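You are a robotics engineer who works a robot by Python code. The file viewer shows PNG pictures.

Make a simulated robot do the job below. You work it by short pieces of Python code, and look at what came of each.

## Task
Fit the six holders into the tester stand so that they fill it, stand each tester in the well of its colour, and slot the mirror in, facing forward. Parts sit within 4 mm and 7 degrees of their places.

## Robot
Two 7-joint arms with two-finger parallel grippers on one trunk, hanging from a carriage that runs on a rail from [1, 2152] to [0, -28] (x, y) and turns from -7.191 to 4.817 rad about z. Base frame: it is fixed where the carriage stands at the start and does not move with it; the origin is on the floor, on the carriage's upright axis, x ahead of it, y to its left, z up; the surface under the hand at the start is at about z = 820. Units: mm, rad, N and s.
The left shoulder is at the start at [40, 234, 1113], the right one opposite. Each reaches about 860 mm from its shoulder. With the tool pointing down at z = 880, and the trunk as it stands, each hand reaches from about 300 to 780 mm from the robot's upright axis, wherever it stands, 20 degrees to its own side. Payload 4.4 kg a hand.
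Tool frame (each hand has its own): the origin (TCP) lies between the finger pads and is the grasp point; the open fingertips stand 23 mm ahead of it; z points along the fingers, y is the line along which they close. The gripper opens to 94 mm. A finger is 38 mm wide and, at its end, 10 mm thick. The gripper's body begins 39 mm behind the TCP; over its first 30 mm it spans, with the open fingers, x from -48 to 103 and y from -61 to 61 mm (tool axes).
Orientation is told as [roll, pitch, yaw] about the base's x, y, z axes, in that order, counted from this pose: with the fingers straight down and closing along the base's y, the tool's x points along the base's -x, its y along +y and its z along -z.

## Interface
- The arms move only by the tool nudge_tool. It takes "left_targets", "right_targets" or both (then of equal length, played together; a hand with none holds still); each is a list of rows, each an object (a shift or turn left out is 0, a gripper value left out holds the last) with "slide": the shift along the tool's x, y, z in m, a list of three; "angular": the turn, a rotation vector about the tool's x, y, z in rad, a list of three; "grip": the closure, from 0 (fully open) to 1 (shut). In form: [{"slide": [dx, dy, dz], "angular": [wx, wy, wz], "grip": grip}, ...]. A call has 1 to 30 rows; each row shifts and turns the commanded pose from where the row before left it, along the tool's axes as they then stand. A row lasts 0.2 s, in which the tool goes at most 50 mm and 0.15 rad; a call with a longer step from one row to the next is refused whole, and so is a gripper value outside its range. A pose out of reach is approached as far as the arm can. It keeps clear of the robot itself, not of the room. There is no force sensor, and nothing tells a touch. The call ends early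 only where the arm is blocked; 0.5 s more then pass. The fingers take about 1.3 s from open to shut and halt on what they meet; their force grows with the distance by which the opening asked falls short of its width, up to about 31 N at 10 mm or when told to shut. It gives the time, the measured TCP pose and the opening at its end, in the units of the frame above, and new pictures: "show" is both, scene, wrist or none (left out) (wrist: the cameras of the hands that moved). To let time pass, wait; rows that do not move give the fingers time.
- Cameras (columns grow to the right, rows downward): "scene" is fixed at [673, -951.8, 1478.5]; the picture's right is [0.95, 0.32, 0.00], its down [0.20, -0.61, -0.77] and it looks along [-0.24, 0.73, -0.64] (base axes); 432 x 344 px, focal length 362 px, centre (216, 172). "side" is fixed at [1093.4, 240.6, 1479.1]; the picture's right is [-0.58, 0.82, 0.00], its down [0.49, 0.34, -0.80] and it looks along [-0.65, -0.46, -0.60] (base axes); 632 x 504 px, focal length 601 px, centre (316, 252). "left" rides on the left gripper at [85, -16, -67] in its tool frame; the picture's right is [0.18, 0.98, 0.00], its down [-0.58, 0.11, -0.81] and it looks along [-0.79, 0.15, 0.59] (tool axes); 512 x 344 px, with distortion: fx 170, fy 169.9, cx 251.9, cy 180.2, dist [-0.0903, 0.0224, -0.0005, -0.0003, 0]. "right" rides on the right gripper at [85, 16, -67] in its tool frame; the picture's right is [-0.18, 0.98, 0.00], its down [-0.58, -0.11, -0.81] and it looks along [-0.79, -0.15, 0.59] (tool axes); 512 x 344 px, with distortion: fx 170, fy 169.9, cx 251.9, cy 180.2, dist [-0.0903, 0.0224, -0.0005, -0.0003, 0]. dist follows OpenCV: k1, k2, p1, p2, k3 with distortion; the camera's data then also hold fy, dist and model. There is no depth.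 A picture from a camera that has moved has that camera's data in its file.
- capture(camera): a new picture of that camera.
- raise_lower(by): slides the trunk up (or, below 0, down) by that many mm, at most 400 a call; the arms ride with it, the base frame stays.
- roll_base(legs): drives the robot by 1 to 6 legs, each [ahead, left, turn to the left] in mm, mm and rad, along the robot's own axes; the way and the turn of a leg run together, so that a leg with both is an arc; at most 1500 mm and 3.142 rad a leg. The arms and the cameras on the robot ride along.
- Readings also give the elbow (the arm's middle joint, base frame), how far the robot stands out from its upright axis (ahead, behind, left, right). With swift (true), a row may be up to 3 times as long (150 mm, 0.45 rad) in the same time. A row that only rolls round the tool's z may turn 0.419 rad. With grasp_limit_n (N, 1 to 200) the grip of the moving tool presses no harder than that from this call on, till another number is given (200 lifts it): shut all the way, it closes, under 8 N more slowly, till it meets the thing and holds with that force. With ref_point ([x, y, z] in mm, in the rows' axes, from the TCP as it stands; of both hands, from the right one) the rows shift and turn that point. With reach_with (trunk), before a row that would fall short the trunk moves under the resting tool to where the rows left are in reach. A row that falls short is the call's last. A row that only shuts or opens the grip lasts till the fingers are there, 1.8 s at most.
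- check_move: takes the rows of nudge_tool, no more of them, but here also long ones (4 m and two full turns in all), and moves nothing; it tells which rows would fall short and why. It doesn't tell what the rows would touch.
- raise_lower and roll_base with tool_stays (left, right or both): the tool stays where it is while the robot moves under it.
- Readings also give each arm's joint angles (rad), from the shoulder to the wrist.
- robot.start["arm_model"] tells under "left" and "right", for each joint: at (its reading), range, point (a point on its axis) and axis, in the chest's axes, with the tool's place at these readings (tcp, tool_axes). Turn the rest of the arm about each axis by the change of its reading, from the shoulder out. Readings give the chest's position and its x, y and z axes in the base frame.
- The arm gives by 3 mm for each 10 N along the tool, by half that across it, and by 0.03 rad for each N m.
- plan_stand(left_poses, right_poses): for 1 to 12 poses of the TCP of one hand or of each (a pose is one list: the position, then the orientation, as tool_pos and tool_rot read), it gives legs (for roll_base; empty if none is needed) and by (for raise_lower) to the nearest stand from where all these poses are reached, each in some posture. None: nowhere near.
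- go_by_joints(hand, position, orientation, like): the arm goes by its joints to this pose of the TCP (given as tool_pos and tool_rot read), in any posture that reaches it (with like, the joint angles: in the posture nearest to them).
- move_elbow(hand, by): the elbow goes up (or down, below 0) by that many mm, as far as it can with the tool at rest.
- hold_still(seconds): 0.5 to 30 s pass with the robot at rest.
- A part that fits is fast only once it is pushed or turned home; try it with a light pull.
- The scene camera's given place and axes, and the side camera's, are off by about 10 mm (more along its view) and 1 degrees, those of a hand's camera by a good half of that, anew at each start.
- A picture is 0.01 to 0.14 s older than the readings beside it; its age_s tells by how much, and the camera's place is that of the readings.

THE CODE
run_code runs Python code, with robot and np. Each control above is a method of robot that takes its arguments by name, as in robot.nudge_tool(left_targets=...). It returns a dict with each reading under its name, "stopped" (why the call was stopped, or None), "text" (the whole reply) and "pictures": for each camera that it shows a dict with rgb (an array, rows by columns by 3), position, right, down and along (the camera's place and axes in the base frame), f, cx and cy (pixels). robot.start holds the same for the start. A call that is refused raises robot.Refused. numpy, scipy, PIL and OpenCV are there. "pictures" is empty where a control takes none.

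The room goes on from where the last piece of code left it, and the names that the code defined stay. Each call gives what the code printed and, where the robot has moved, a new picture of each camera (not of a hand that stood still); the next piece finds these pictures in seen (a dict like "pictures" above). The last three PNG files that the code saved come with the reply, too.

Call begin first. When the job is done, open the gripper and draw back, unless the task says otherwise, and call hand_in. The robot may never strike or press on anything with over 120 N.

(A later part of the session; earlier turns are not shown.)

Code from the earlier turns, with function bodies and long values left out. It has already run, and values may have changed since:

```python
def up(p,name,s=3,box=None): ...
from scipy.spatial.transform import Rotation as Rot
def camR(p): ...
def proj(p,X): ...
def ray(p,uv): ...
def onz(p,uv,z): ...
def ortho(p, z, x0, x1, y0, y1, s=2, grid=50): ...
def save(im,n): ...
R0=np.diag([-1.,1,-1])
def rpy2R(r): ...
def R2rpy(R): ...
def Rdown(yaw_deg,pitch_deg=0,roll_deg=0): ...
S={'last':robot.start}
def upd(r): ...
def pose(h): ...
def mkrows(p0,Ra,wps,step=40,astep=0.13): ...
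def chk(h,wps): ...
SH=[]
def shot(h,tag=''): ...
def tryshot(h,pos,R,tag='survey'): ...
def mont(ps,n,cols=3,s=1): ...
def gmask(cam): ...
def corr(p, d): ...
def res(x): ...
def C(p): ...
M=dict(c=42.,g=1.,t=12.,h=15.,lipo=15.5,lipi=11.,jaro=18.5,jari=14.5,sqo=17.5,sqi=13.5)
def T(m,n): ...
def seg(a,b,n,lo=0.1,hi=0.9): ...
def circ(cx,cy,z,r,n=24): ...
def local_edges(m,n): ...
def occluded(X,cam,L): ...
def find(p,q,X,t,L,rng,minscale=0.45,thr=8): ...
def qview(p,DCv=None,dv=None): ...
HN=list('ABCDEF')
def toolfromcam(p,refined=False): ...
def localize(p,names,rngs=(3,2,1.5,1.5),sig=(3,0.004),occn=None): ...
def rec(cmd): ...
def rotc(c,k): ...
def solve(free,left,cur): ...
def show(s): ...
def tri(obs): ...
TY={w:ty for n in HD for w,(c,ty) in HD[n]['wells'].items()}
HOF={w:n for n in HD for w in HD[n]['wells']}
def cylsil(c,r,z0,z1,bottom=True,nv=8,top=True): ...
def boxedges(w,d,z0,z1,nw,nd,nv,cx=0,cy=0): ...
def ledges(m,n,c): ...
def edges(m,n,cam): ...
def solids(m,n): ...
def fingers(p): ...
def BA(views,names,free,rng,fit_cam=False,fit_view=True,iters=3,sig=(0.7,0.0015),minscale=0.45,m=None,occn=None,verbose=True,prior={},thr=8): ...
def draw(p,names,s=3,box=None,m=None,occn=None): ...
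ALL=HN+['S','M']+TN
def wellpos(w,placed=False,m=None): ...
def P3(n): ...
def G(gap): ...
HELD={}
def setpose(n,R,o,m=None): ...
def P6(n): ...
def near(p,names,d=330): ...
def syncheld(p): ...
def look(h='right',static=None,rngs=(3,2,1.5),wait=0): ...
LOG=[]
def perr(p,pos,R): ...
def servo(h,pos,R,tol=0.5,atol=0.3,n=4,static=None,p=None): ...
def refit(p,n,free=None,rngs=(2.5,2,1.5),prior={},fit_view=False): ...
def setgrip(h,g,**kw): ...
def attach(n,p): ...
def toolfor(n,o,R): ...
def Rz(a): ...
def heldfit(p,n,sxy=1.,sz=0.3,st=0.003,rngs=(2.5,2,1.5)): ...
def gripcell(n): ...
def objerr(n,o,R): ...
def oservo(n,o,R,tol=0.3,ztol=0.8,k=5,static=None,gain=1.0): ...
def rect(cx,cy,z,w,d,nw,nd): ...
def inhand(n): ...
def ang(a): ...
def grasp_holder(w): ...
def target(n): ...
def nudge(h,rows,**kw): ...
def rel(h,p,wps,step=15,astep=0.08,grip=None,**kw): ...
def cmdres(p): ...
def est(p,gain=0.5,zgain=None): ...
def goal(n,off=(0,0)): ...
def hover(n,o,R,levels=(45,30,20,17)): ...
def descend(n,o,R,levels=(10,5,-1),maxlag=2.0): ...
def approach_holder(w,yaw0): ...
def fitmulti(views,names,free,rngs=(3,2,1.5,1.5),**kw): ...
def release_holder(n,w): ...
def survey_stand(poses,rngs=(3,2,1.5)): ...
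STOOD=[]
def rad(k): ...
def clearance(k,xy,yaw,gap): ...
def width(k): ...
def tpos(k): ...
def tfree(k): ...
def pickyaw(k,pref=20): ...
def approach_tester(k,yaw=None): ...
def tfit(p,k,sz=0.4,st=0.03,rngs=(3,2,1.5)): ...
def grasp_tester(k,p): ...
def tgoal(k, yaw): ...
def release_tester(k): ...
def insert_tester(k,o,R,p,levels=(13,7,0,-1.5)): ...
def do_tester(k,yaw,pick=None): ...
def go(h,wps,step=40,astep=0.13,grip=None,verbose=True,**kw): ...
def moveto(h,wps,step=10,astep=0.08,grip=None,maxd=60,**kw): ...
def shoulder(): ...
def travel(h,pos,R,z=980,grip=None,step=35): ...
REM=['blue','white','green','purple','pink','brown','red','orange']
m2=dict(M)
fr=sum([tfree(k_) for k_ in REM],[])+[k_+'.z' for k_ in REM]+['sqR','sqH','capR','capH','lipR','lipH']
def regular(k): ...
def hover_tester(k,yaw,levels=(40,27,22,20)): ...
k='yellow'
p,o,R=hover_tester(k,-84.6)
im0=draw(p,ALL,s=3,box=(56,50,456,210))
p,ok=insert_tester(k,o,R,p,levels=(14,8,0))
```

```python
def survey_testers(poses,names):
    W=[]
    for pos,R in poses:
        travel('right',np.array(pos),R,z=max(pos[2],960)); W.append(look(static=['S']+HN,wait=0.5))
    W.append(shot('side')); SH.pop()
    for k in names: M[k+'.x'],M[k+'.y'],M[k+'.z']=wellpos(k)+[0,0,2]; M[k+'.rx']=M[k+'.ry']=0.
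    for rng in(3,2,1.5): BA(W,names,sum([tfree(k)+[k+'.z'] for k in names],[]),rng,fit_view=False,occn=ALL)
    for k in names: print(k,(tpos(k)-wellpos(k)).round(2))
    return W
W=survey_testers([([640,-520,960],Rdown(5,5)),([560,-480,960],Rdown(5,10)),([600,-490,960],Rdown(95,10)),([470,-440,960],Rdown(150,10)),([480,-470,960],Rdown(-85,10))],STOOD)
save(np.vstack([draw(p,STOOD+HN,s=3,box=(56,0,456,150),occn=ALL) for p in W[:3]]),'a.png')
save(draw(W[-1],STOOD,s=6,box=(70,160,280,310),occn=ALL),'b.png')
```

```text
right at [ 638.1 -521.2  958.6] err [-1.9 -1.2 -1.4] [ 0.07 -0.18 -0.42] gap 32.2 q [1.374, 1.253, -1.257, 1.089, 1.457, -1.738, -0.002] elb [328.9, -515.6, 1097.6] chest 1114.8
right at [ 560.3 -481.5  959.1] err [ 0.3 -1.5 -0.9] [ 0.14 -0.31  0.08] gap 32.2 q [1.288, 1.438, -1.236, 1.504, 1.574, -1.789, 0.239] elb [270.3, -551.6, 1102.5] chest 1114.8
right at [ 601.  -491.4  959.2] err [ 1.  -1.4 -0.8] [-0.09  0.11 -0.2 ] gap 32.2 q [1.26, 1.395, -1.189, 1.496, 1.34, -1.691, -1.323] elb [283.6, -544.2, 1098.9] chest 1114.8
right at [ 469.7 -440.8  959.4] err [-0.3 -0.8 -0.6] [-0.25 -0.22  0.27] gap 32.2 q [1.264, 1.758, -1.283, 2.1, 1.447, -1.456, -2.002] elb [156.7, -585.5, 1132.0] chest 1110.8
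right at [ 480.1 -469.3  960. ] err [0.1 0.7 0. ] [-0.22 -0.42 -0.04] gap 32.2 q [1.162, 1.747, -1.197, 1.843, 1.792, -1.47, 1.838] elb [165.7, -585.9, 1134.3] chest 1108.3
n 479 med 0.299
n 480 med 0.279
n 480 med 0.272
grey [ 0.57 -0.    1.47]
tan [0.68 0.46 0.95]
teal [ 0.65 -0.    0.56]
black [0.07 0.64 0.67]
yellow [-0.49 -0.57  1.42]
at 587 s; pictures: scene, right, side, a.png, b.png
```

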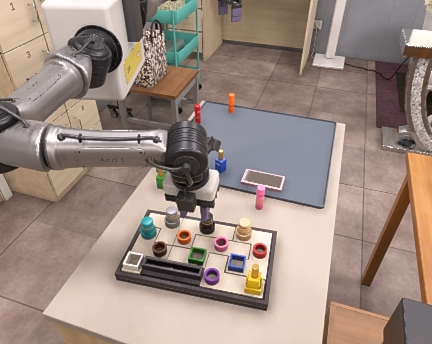

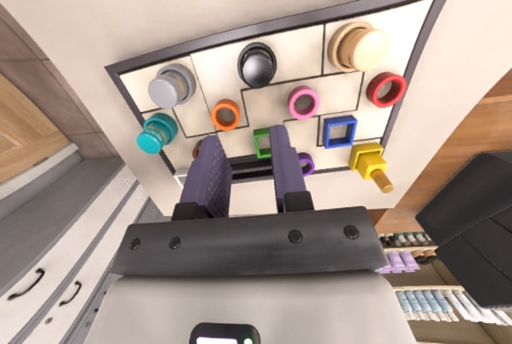

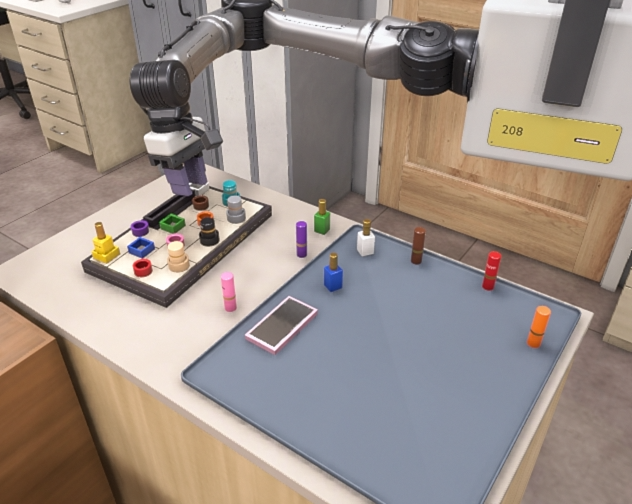

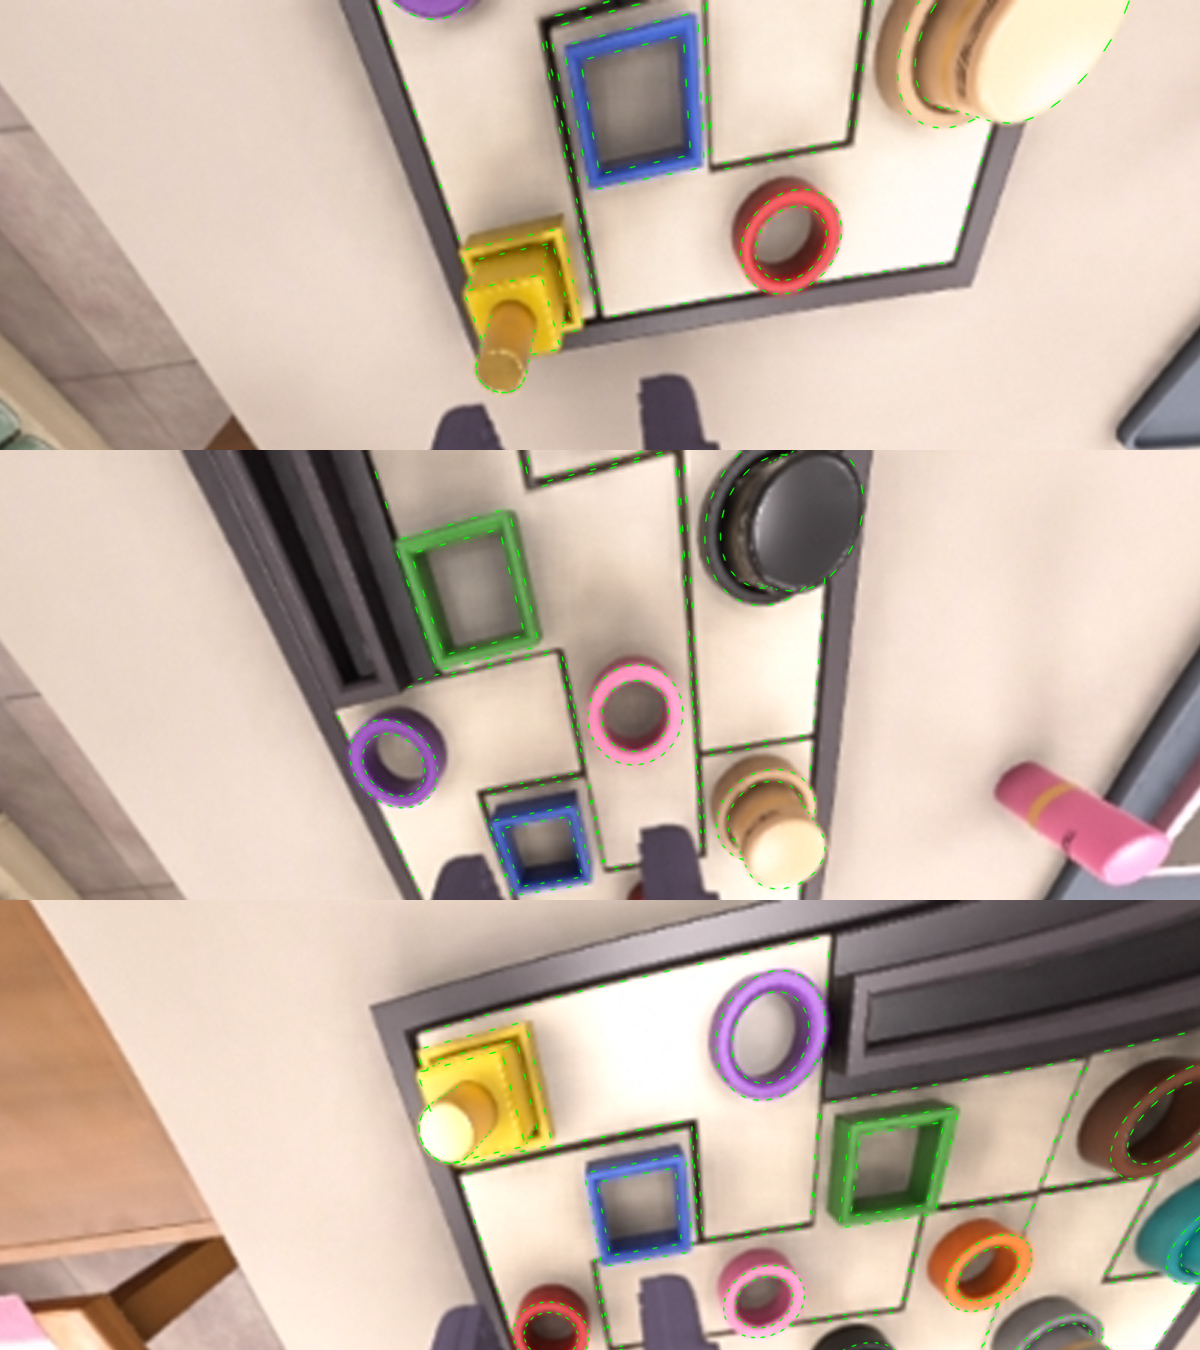

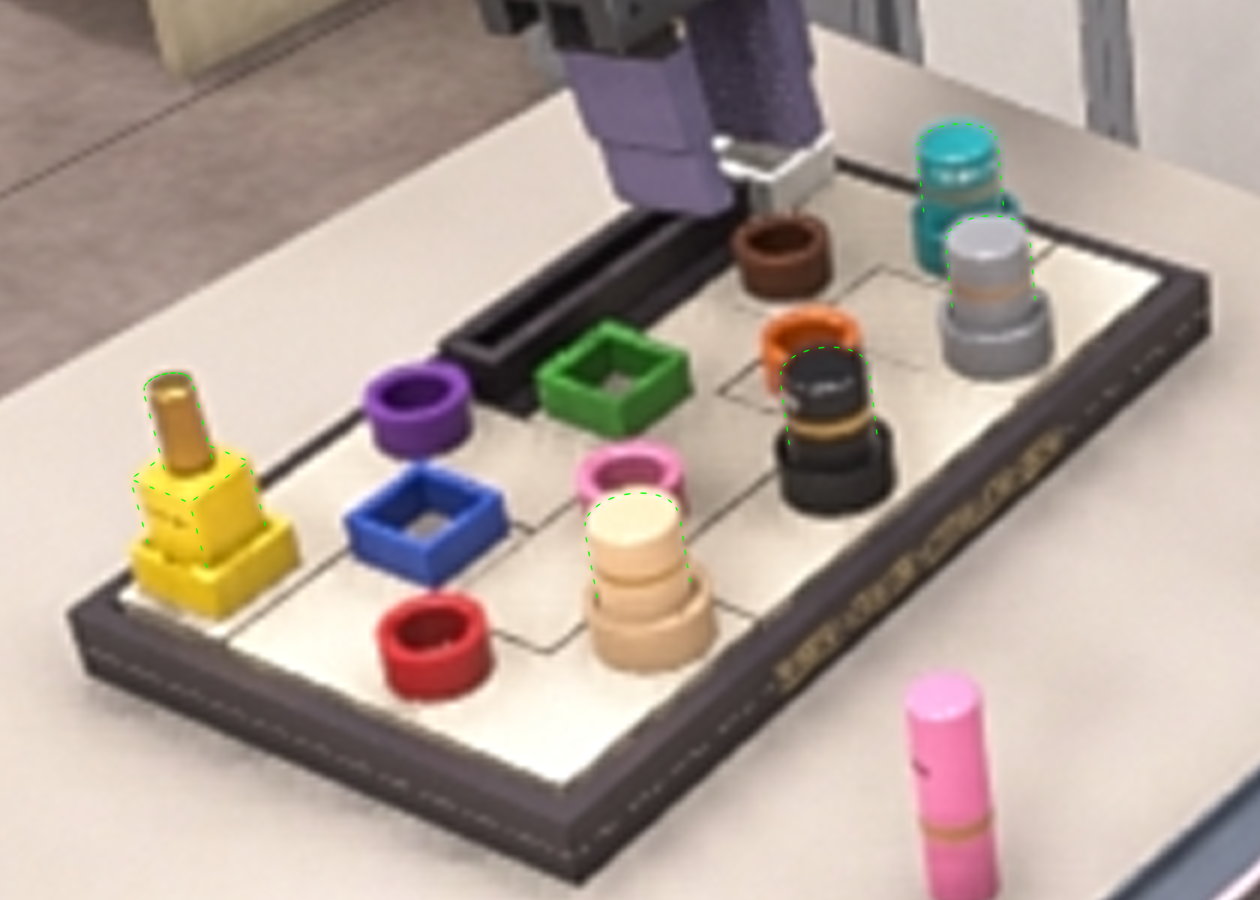

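```python
def release_tester(k):
    setgrip('right',G(width(k)+9)); del HELD[k]; M[k+'.rx']=M[k+'.ry']=0.
    w=wellpos(k); M[k+'.x'],M[k+'.y'],M[k+'.z']=w+[0,0,1.2]
    nudge('right',[{'slide':[0,0,-0.013]}]*5); p1=look(wait=0.5,static=['S']+HN)
    nudge('right',[{'slide':[-0.015,0,-0.012]}]*2); p2=look(wait=0.5,static=['S']+HN)
    for rng in(3,2,1.5): r=BA([p1,p2],[k],tfree(k),rng,fit_view=False,occn=ALL,verbose=False)
    print('stood',k,(tpos(k)-w).round(2),r['n'],r['inl'], round(np.degrees((M[k+'.a']-M[HOF[k]+'.a']+np.pi/4)%(np.pi/2)-np.pi/4),1) if TY[k]=='sq' else ''); STOOD.append(k)
    for rng in(2,1.5): BA([p1,p2],['S']+HN,P3(HOF[k]),rng,sig=(1,.002),occn=ALL,verbose=False,prior={f:(M[f],0.003 if f.endswith('.a') else 0.3) for f in P3(HOF[k])})
    return draw(p2,ALL,s=3,box=(56,0,456,160))
def insert_tester(k,o,R,p,levels=(14,8,0.5)):
    h='right'; est(p,0.5)
    for i,dz in enumerate(levels):
        moveto(h,[toolfor(k,o+[0,0,dz],R)],step=3); p=look(wait=0.5); e,a=objerr(k,o+[0,0,dz if dz>1 else 0],R)
        print(' level',dz,e[0].round(2),a.round(2))
        if e[0,2]>(1.6 if dz>1 else 3.2): print('BLOCKED?'); save(draw(p,ALL,s=5,box=(130,20,370,220)),'b.png'); return p,False
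        if dz>10: est(p,0.5,0.3)
    return p,True
def do_tester(k,yaw,pick=None):
    p=approach_tester(k,pick); p=grasp_tester(k,p)
    g=S['last']['right_finger_gap']
    if abs(g-width(k))>3: raise Exception('odd gap')
    p,o,R=hover_tester(k,yaw); im0=draw(p,ALL,s=3,box=(56,50,456,210))
    p,ok=insert_tester(k,o,R,p)
    if not ok: raise Exception('blocked')
    return np.vstack([im0,release_tester(k)])
save(do_tester('blue',-84.6),'b.png')
save(do_tester('orange',-84.6),'c.png')
```

```text
blue pick yaw 62.9 clear 54.7
right at [ 444.1 -185.5  937.6] err [ 0.2 -0.1 -1.4] [-0.13 -0.25 -0.06] gap 37.0 q [1.166, 1.157, -1.134, 2.299, 1.487, -1.723, 0.26] elb [344.6, -493.4, 1054.7] chest 1110.3
  refit blue d [ 0.25 -0.05 -1.01] n 58 inl 44 med 0.25
  refit blue d [-0.09  0.28  1.83] n 58 inl 43 med 0.24
  refit blue d [ 0.23  0.21 -1.32] n 58 inl 36 med 0.27
  refit blue d [-0.19 -0.12  1.15] n 48 inl 35 med 0.39
at grasp [-0.26 -0.39  0.24] [ 0.16 -0.08 -1.  ]
  gap 23.1
  refit blue d [-0.53 -0.41 -0.86  0.03 -0.45  0.59] n 19 inl 16 med 0.1
(array([ 1.01,  0.66, 43.72]), array([0.31, 0.85, 0.14]))
  refit blue d [-0.01  0.01 -0.1   0.03  0.07 -0.11] n 18 inl 14 med 0.13
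(array([ 1.01,  0.68, 43.69]), array([0.25, 0.73, 0.04]))
right at [ 580.  -500.8  926.3] err [-0.5 -0.7 -1.5] [ 0.12 -0.05  0.1 ] gap 23.1 q [1.051, 1.463, -1.042, 1.487, 1.508, -1.578, 1.742] elb [256.3, -554.1, 1089.8] chest 1108.7
  refit blue d [-0.01  0.39 -1.76  0.04  0.18 -0.05] n 19 inl 14 med 0.34
(array([ 1.4 ,  0.6 , 43.65]), array([0.  , 0.48, 0.  ]))
 hover 27 [-0.05  0.23 -0.08] [ 0.14 -0.11  0.07] 696 0.32
 hover 22 [ 0.33  0.24 -0.22] [ 0.07 -0.15  0.08] 684 0.33
 hover 20 [0.38 0.27 0.25] [ 0.05 -0.17  0.09] 684 0.33
 hover 20 [0.2  0.3  0.17] [-0.12  0.31 -0.41] 692 0.33
 level 14 [-0.08 -0.16  0.42] [ 0.14 -0.16  0.11]
 level 8 [-0.14 -0.09  0.24] [ 0.1  -0.17  0.09]
 level 0.5 [-0.23 -0.18  1.54] [ 0.13 -0.06  0.08]
  gap 32.2
stood blue [-0.15 -0.84  1.2 ] 89 48 -3.9
orange pick yaw 20 clear 92.3
right at [380.8 135.5 938.7] err [ 0.9 -0.9 -0.3] [-0.2  -0.13  0.28] gap 33.3 q [1.426, 0.234, -1.463, 1.936, 1.463, -1.693, 1.595] elb [468.4, -176.5, 1066.3] chest 1116.1
no edges
no edges
no edges
  refit orange d [-0.4   0.76] n 32 inl 31 med 0.21
no edges
no edges
no edges
  refit orange d [-1.86 -0.67] n 32 inl 27 med 0.19
no edges
no edges
no edges
  refit orange d [1.09 0.25] n 32 inl 28 med 0.13
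no edges
no edges
no edges
  refit orange d [-0.49  0.69] n 25 inl 25 med 0.18
at grasp [-1.3  -0.75 -0.2 ] [ 0.09  0.29 -0.16]
  gap 19.1
no edges
no edges
no edges
  refit orange d [-0.3  -0.1  -0.   -0.76  0.01] n 14 inl 14 med 0.11
(array([ 1.43,  0.6 , 47.21]), array([ -0.85,  -0.27, -19.83]))
no edges
no edges
no edges
  refit orange d [ 0.19 -0.   -0.   -0.01  0.  ] n 14 inl 13 med 0.1
(array([ 1.26,  0.53, 47.21]), array([ -0.85,  -0.27, -19.83]))
right at [ 450.6 -471.2  931.4] err [ 0.3 -0.6  0.1] [-0.31 -0.09 -0.14] gap 19.1 q [1.398, 1.784, -1.503, 1.993, 1.559, -1.466, 1.948] elb [149.3, -590.3, 1130.0] chest 1118.0
  refit orange d [ 0.15  0.3   0.   -0.01 -0.05] n 9 inl 8 med 0.1
(array([ 1.54,  0.63, 47.21]), array([ -0.  ,   0.01, -19.83]))
 hover 27 [ 0.23 -0.12 -0.  ] [-0.23  0.07 -0.08] 760 0.3
 hover 22 [ 0.21  0.18 -0.06] [ 0.39 -0.28 -0.07] 751 0.31
 hover 20 [ 0.11  0.   -0.15] [-0.22  0.05 -0.08] 737 0.31
 level 14 [0.05 0.24 0.54] [ 0.29  0.19 -0.06]
 level 8 [ 0.42 -0.92 -0.32] [ 0.09 -0.09  0.44]
 level 0.5 [ 0.14 -0.06  1.7 ] [-0.01 -0.2   0.28]
  gap 28.1
stood orange [ 0.49 -0.96  1.2 ] 42 31
at 657 s; pictures: scene, right, side, b.png, a.png, c.png
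```

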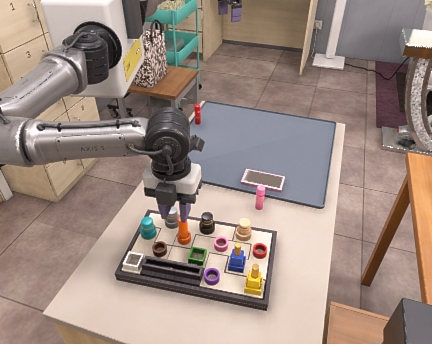

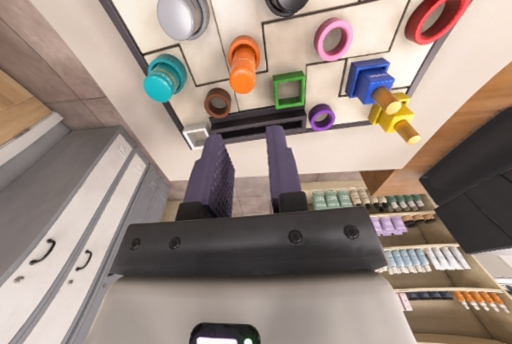

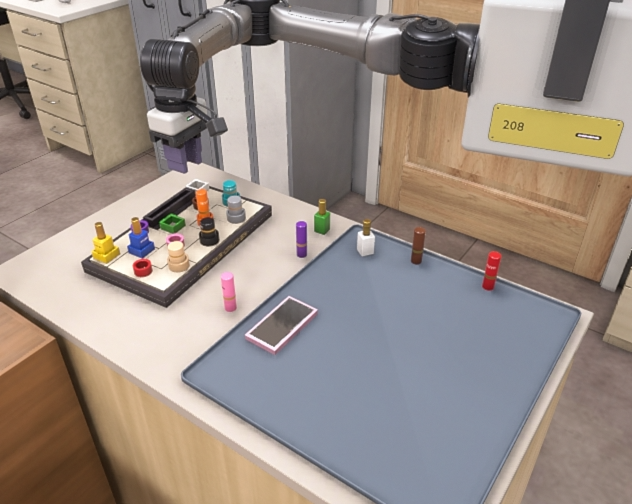

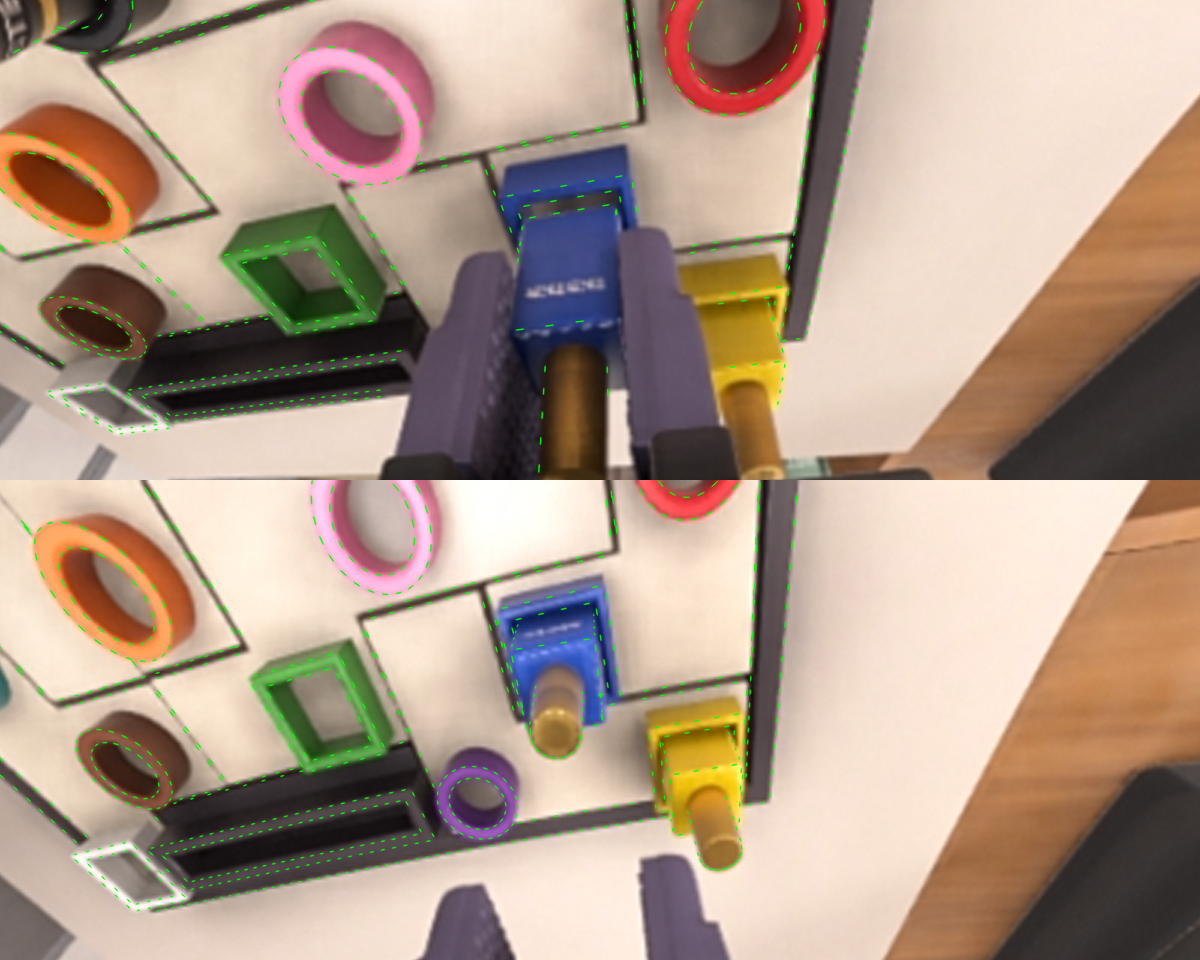

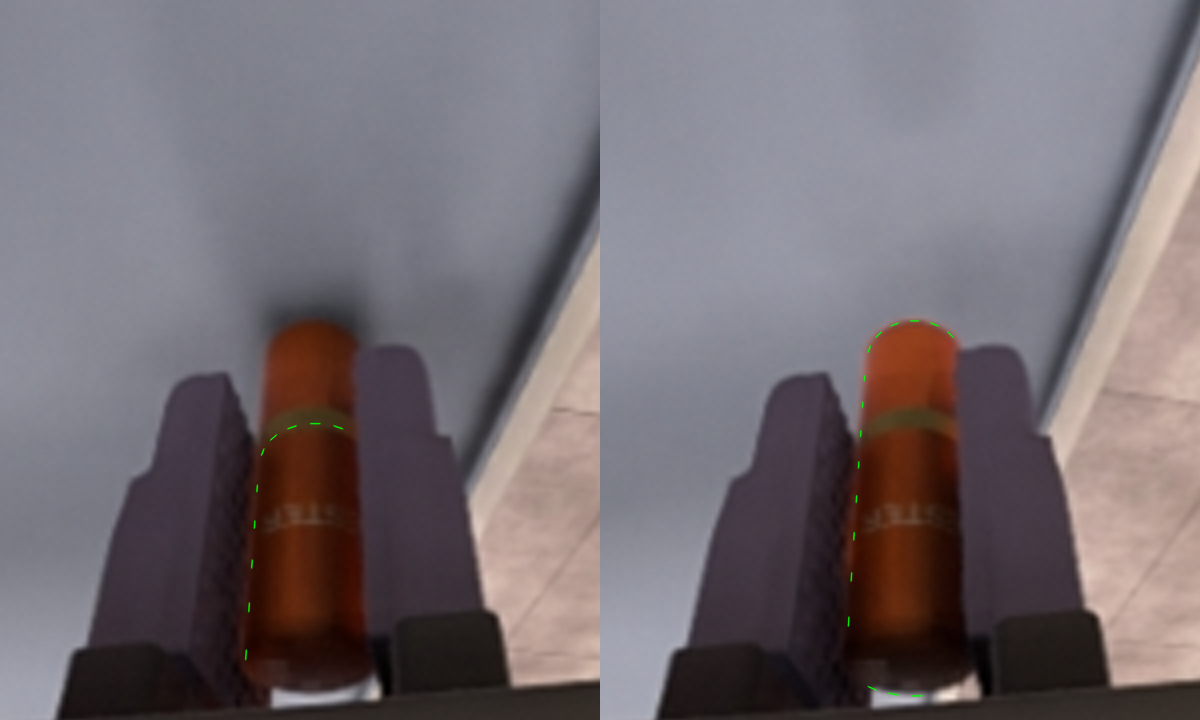

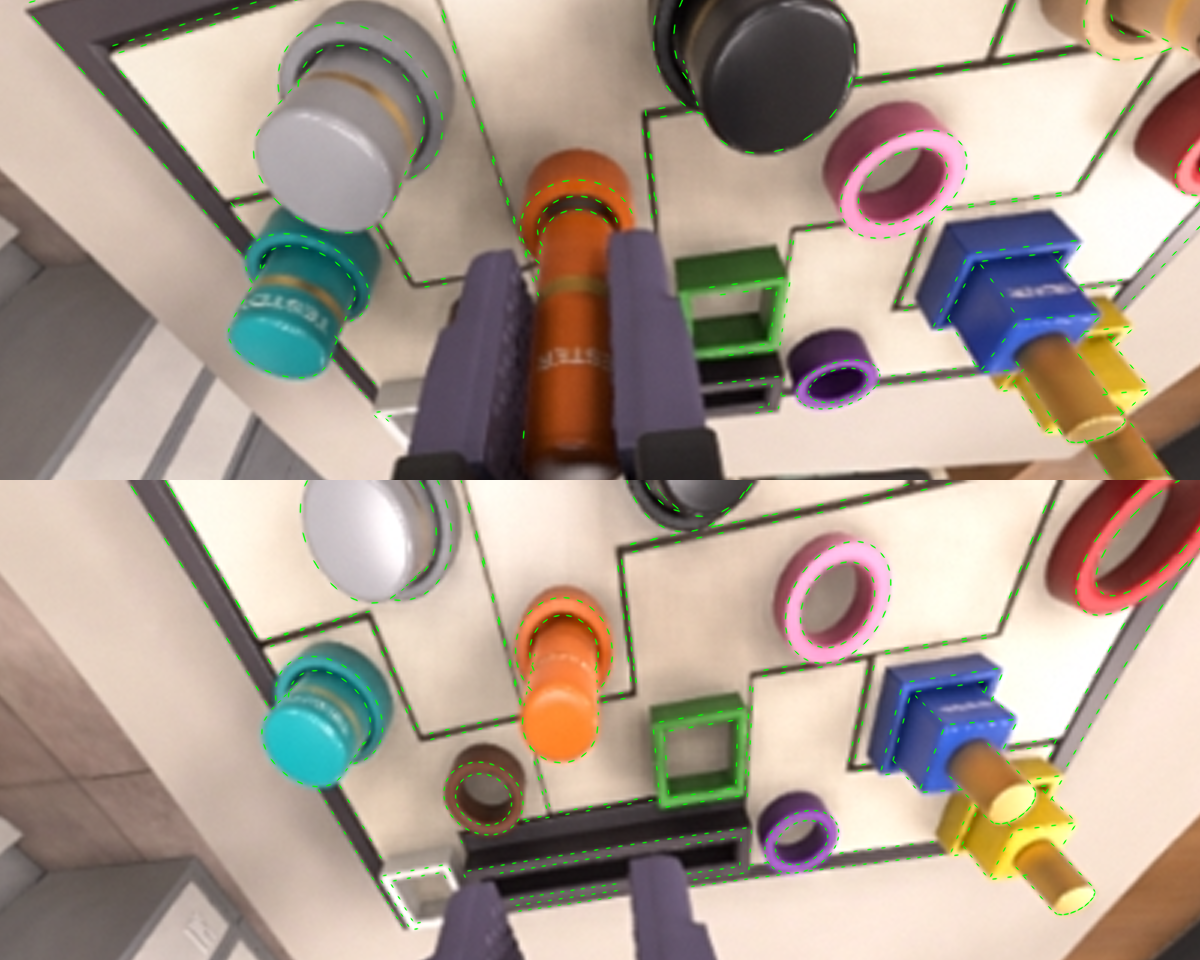

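```python
save(do_tester('pink',-84.6),'b.png')
travel('right',np.array([600,-100,1000]),Rdown(30),z=1000)
r=upd(robot.roll_base(legs=[[0,0,-0.44]])); print(r['text']); print(shoulder())
```

```text
pink pick yaw 20 clear 66.6
right at [ 581.2 -293.7  933.5] err [-0.1  0.5 -1.5] [-0.03 -0.07 -0.4 ] gap 33.1 q [1.318, 1.225, -1.306, 1.787, 1.492, -1.618, 0.466] elb [333.6, -507.9, 1081.4] chest 1114.6
  refit pink d [-0.35  0.58] n 32 inl 27 med 0.19
  refit pink d [-0.06 -0.1 ] n 32 inl 29 med 0.16
  refit pink d [-0.03  0.13] n 32 inl 29 med 0.16
  refit pink d [-0.08  0.35] n 24 inl 22 med 0.18
at grasp [ 0.15 -0.28  0.24] [ 0.02  0.23 -0.1 ]
  gap 18.9
  refit pink d [-0.41  0.53 -0.   -0.4   0.01] n 13 inl 13 med 0.18
(array([-0.11,  0.84, 46.77]), array([ -0.42,  -0.22, -19.9 ]))
  refit pink d [ 0.17 -0.23 -0.   -0.24  0.01] n 11 inl 11 med 0.13
(array([-0.19,  0.57, 46.77]), array([ -0.65,  -0.21, -19.9 ]))
right at [ 534.4 -462.4  930.5] err [ 0.1 -0.4 -0.4] [ 0.1  -0.34 -0.14] gap 18.9 q [1.183, 1.569, -1.244, 1.74, 1.559, -1.504, 1.911] elb [224.4, -572.2, 1112.4] chest 1115.8
  refit pink d [-0.85  0.26  0.   -0.   -0.01] n 6 inl 6 med 0.14
(array([ 0.15,  0.14, 46.76]), array([ -0.  ,   0.01, -19.9 ]))
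 hover 27 [-0.2  -0.04 -0.4 ] [-0.41  0.04 -0.21] 806 0.28
 hover 22 [-0.18  0.21  0.09] [ 0.1   0.21 -0.21] 784 0.3
 hover 20 [-0.2  -0.96 -0.54] [-0.01 -0.27  0.41] 707 0.58
 hover 20 [0.53 0.49 0.35] [ 0.09  0.18 -0.19] 781 0.27
 hover 20 [-0.51  0.21  0.14] [ 0.04  0.2  -0.21] 764 0.28
 hover 20 [-0.09  0.2   0.16] [-0.17 -0.17  0.1 ] 777 0.3
 level 14 [ 0.15 -0.28 -0.28] [-0.16 -0.16  0.12]
 level 8 [ 0.07 -0.29  0.18] [-0.21 -0.16  0.08]
 level 0.5 [0.94 0.14 2.15] [-0.08 -0.14  0.11]
  gap 28.0
stood pink [ 1.01 -0.98  1.2 ] 42 22 
right at [ 599.7 -101.  1000.5] err [-0.3 -1.   0.5] [ 0.24 -0.19 -0.44] gap 28.0 q [1.426, 0.771, -1.232, 1.677, 1.489, -1.813, 0.62] elb [437.3, -372.6, 1087.0] chest 1116.1
t: 698.4
left_tool_pos: [445.8, 319.4, 1060.1]
left_tool_rot: [0.003, -0.004, 0.344]
left_finger_gap: 94.0
left_joint angles: [1.257, 1.349, -0.88, 2.154, 1.726, -1.932, 1.337]
left_elbow: [255.2, 554.9, 1102.4]
right_tool_pos: [497.6, -348.8, 1000.7]
right_tool_rot: [0.002, -0.004, 0.073]
right_finger_gap: 28.0
right_joint angles: [1.426, 0.773, -1.232, 1.679, 1.491, -1.812, 0.62]
right_elbow: [234.8, -525.9, 1087.4]
trunk travel left (down, up): [-255.0, 515.0]
robot x, y, heading: [-0.9, 2.0, -0.188]
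stands out: [608.0, 94.0, 670.0, 555.0]
chest position: [0.7, -1.9, 1117.5]
chest axes: [[0.983, -0.1836, 0.0001], [0.1836, 0.983, -0.0008], [0.0, 0.0008, 1.0]]
[  -2.9424 -239.266 ]
at 698 s; pictures: scene, right, left, side, a.png, b.png
```

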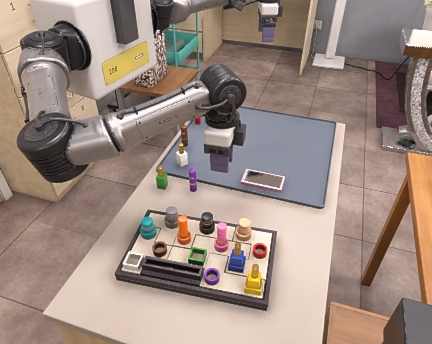

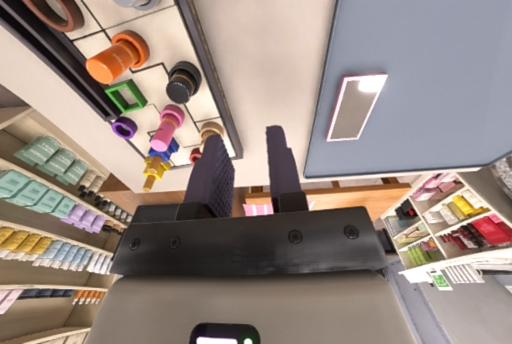

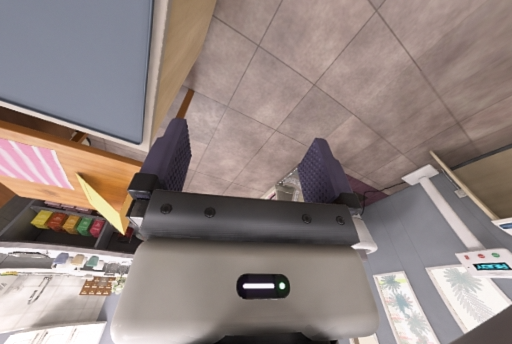

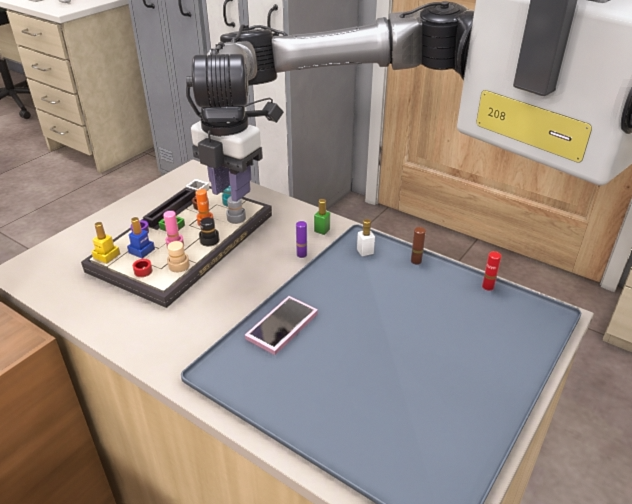

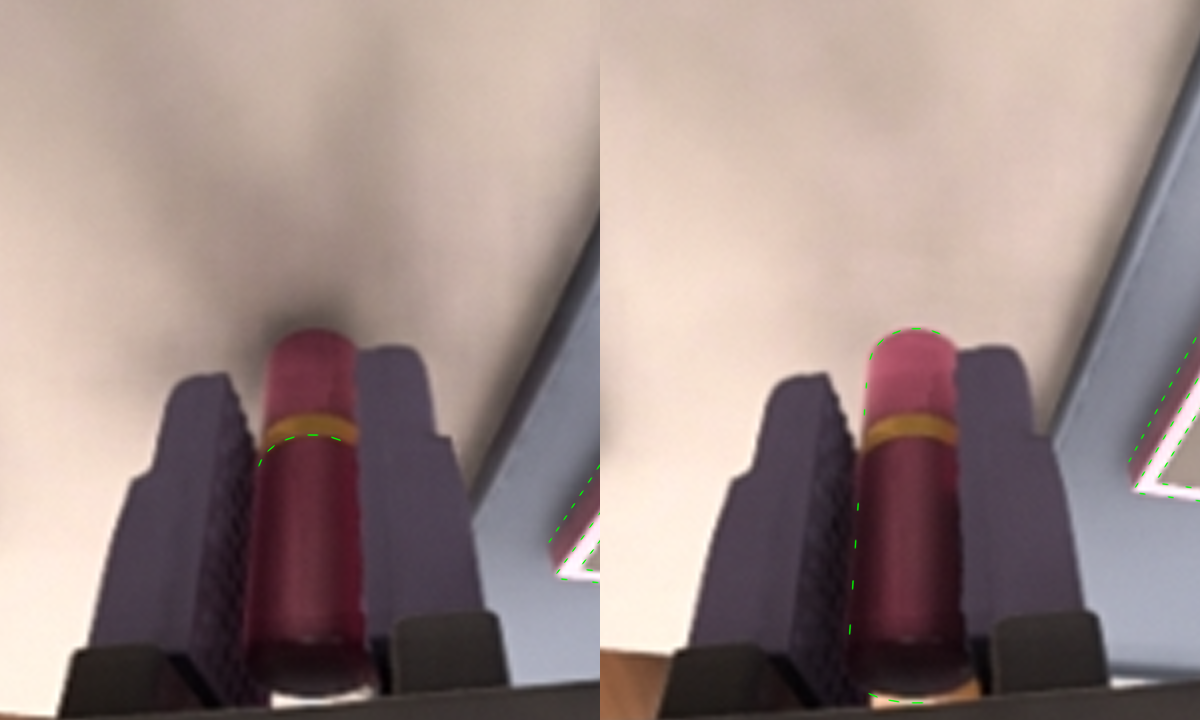

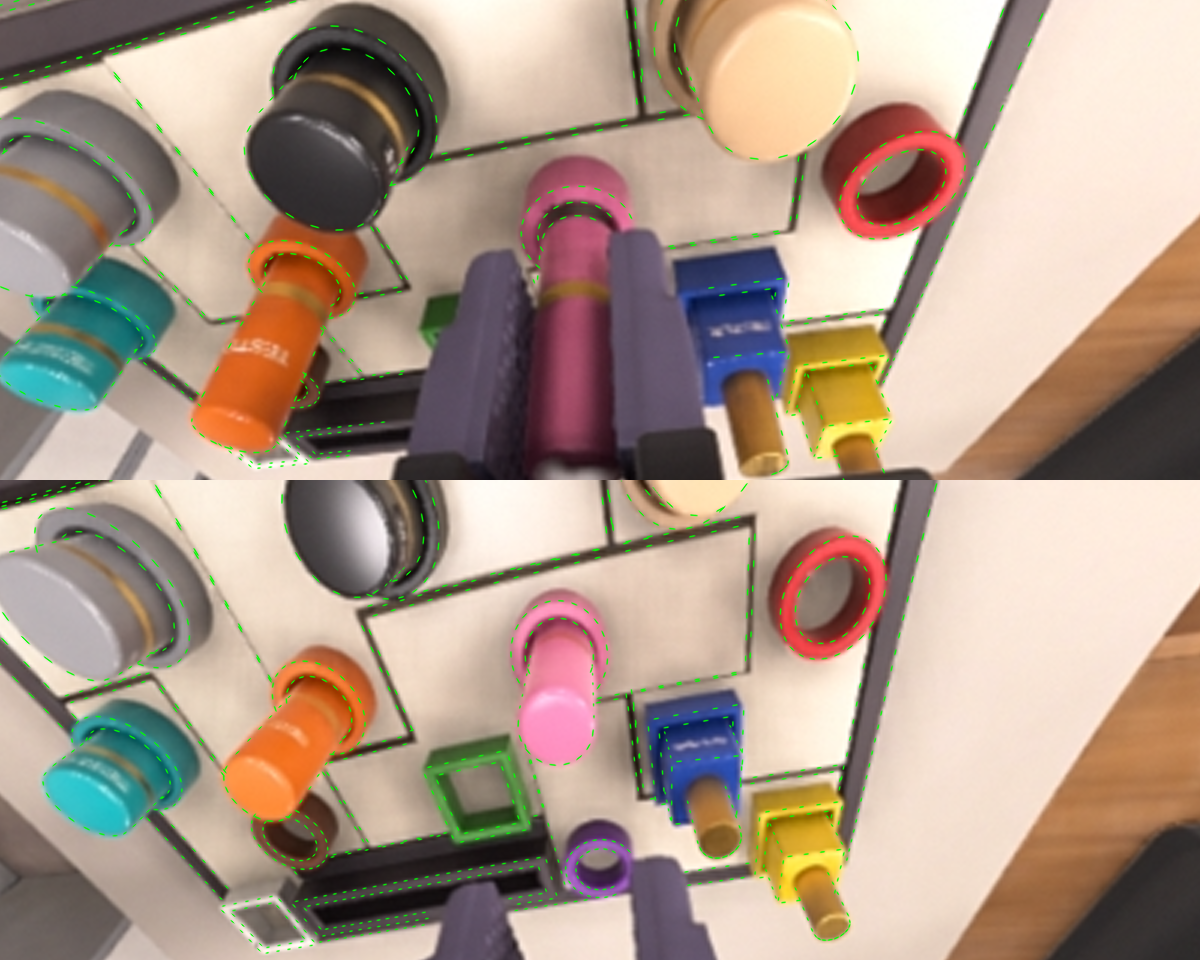

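```python
look.__defaults__=('right',None,(4.5,3,2,1.5),0)
def tfit(p,k,sz=0.4,st=0.03,rngs=(3,2,1.5),sxy=None):
    fr=tfree(k)+[k+'.z',k+'.rx',k+'.ry']
    pr={k+'.z':(M[k+'.z'],sz),k+'.rx':(M[k+'.rx'],st),k+'.ry':(M[k+'.ry'],st)}
    if st<0.02: pr.update({k+'.x':(M[k+'.x'],0.25),k+'.y':(M[k+'.y'],0.25)})
    return refit(p,k,fr,rngs=rngs,prior=pr)
save(do_tester('red',-84.6),'b.png')
save(do_tester('brown',95.4),'c.png')
```

```text
red pick yaw 20 clear 82.2
right at [296.7  29.4 940.4] err [2.  0.2 1.4] [ 0.62 -0.2  -0.06] gap 32.9 q [1.44, 0.038, -1.517, 2.114, 1.477, -1.674, 1.536] elb [367.8, -291.0, 1067.7] chest 1116.2
  refit red d [ 0.11 -0.6 ] n 32 inl 31 med 0.18
  refit red d [-0.16 -0.12] n 32 inl 30 med 0.13
  refit red d [0.28 0.11] n 32 inl 30 med 0.13
  refit red d [-0.   -0.05] n 24 inl 24 med 0.15
at grasp [ 0.13  0.1  -0.34] [-0.08  0.05 -0.04]
  gap 19.1
  refit red d [-0.07  0.34 -0.   -0.12  0.02] n 7 inl 7 med 0.1
(array([-0.24,  0.31, 47.34]), array([ -0.04,  -0.02, -19.96]))
  refit red d [ 0.11 -0.05 -0.   -0.12  0.01] n 7 inl 7 med 0.05
(array([-0.33,  0.22, 47.34]), array([ -0.16,  -0.01, -19.96]))
right at [ 621.3 -452.1  932.1] err [2.7 1.2 0.7] [ 0.23 -0.27 -0.08] gap 19.1 q [1.466, 0.555, -1.382, 0.888, 1.419, -1.613, 1.614] elb [292.2, -466.7, 1081.9] chest 1110.9
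  refit red d [-0.    0.04 -0.04 -0.02  0.02] n 7 inl 6 med 0.16
(array([-0.29,  0.47, 47.38]), array([ -0.  ,   0.01, -19.96]))
 hover 27 [-1.48 -0.17 -0.18] [ 0.18  0.21 -0.03] 778 0.41
 hover 22 [-0.46 -0.07  0.68] [-0.31  0.06 -0.01] 754 0.39
 hover 20 [-0.45  0.06 -0.38] [-0.27  0.05 -0.01] 730 0.4
 hover 20 [-0.08 -0.29 -0.48] [ 0.12 -0.09 -0.01] 732 0.39
 level 14 [ 0.03 -0.1   0.51] [ 0.13 -0.13 -0.02]
 level 8 [-0.11 -0.23 -0.47] [-0.05 -0.17 -0.03]
 level 0.5 [0.07 0.12 1.59] [ 0.06 -0.12 -0.03]
  gap 28.2
stood red [-0.15 -0.84  1.2 ] 42 30 
brown pick yaw 20 clear 39.8
right at [ 300.9 -104.7  939.1] err [-0.6 -1.4  0.1] [ 0.18  0.19 -0.  ] gap 32.8 q [1.443, 0.436, -1.478, 2.34, 1.518, -1.674, 1.363] elb [316.1, -429.5, 1069.1] chest 1110.6
  refit brown d [ 0.08 -0.07] n 32 inl 31 med 0.1
  refit brown d [0.1  0.01] n 32 inl 29 med 0.09
  refit brown d [-0.18  0.37] n 32 inl 29 med 0.13
  refit brown d [-0.37  0.01] n 24 inl 23 med 0.1
at grasp [-0.19  0.24 -0.61] [-0.31  0.06  0.01]
  gap 18.8
  refit brown d [ 0.25  0.7  -0.   -0.22  0.02] n 7 inl 7 med 0.06
(array([-0.42,  0.56, 47.61]), array([  0.09,  -0.04, -20.01]))
  refit brown d [ 0.1  -0.03 -0.   -0.17  0.02] n 7 inl 7 med 0.07
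(array([-0.51,  0.49, 47.61]), array([ -0.07,  -0.02, -20.01]))
right at [ 414.3 -516.5  930.7] err [ 0.4  0.7 -1. ] [ 0.25 -0.26 -0.4 ] gap 18.8 q [1.356, 1.19, -1.337, 1.73, 1.503, -1.611, -1.316] elb [97.0, -595.5, 1081.5] chest 1109.8
  refit brown d [-0.04 -0.03 -0.04  0.01 -0.04] n 7 inl 6 med 0.36
(array([-0.48,  0.56, 47.64]), array([  0.  ,  -0.01, -20.01]))
 hover 27 [ 0.37  0.62 -0.01] [-0.36  0.12  0.17] 843 0.31
 hover 22 [-0.5   0.47  0.99] [0.13 0.26 0.16] 815 0.32
 hover 20 [ 0.81 -0.5  -0.34] [-0.2  -0.36  0.16] 796 0.31
 hover 20 [-0.19 -0.47 -0.02] [-0.03  0.05 -0.11] 795 0.32
 hover 20 [ 0.76 -0.13 -0.24] [-0.05  0.02 -0.14] 792 0.32
 hover 20 [-0.33 -0.44 -0.25] [-0.02  0.09 -0.15] 790 0.33
 hover 20 [-0.2  -0.35 -0.23] [-0.01  0.08 -0.13] 794 0.32
 level 14 [-0.24  0.66  0.02] [-0.  -0.  -0.1]
 level 8 [ 0.08  0.27 -0.3 ] [ 0.05 -0.05  0.41]
 level 0.5 [0.45 0.12 2.17] [ 0.05 -0.04  0.4 ]
  gap 27.9
stood brown [0.13 0.38 1.2 ] 40 23
at 769 s; pictures: scene, right, side, b.png, a.png, c.png
```

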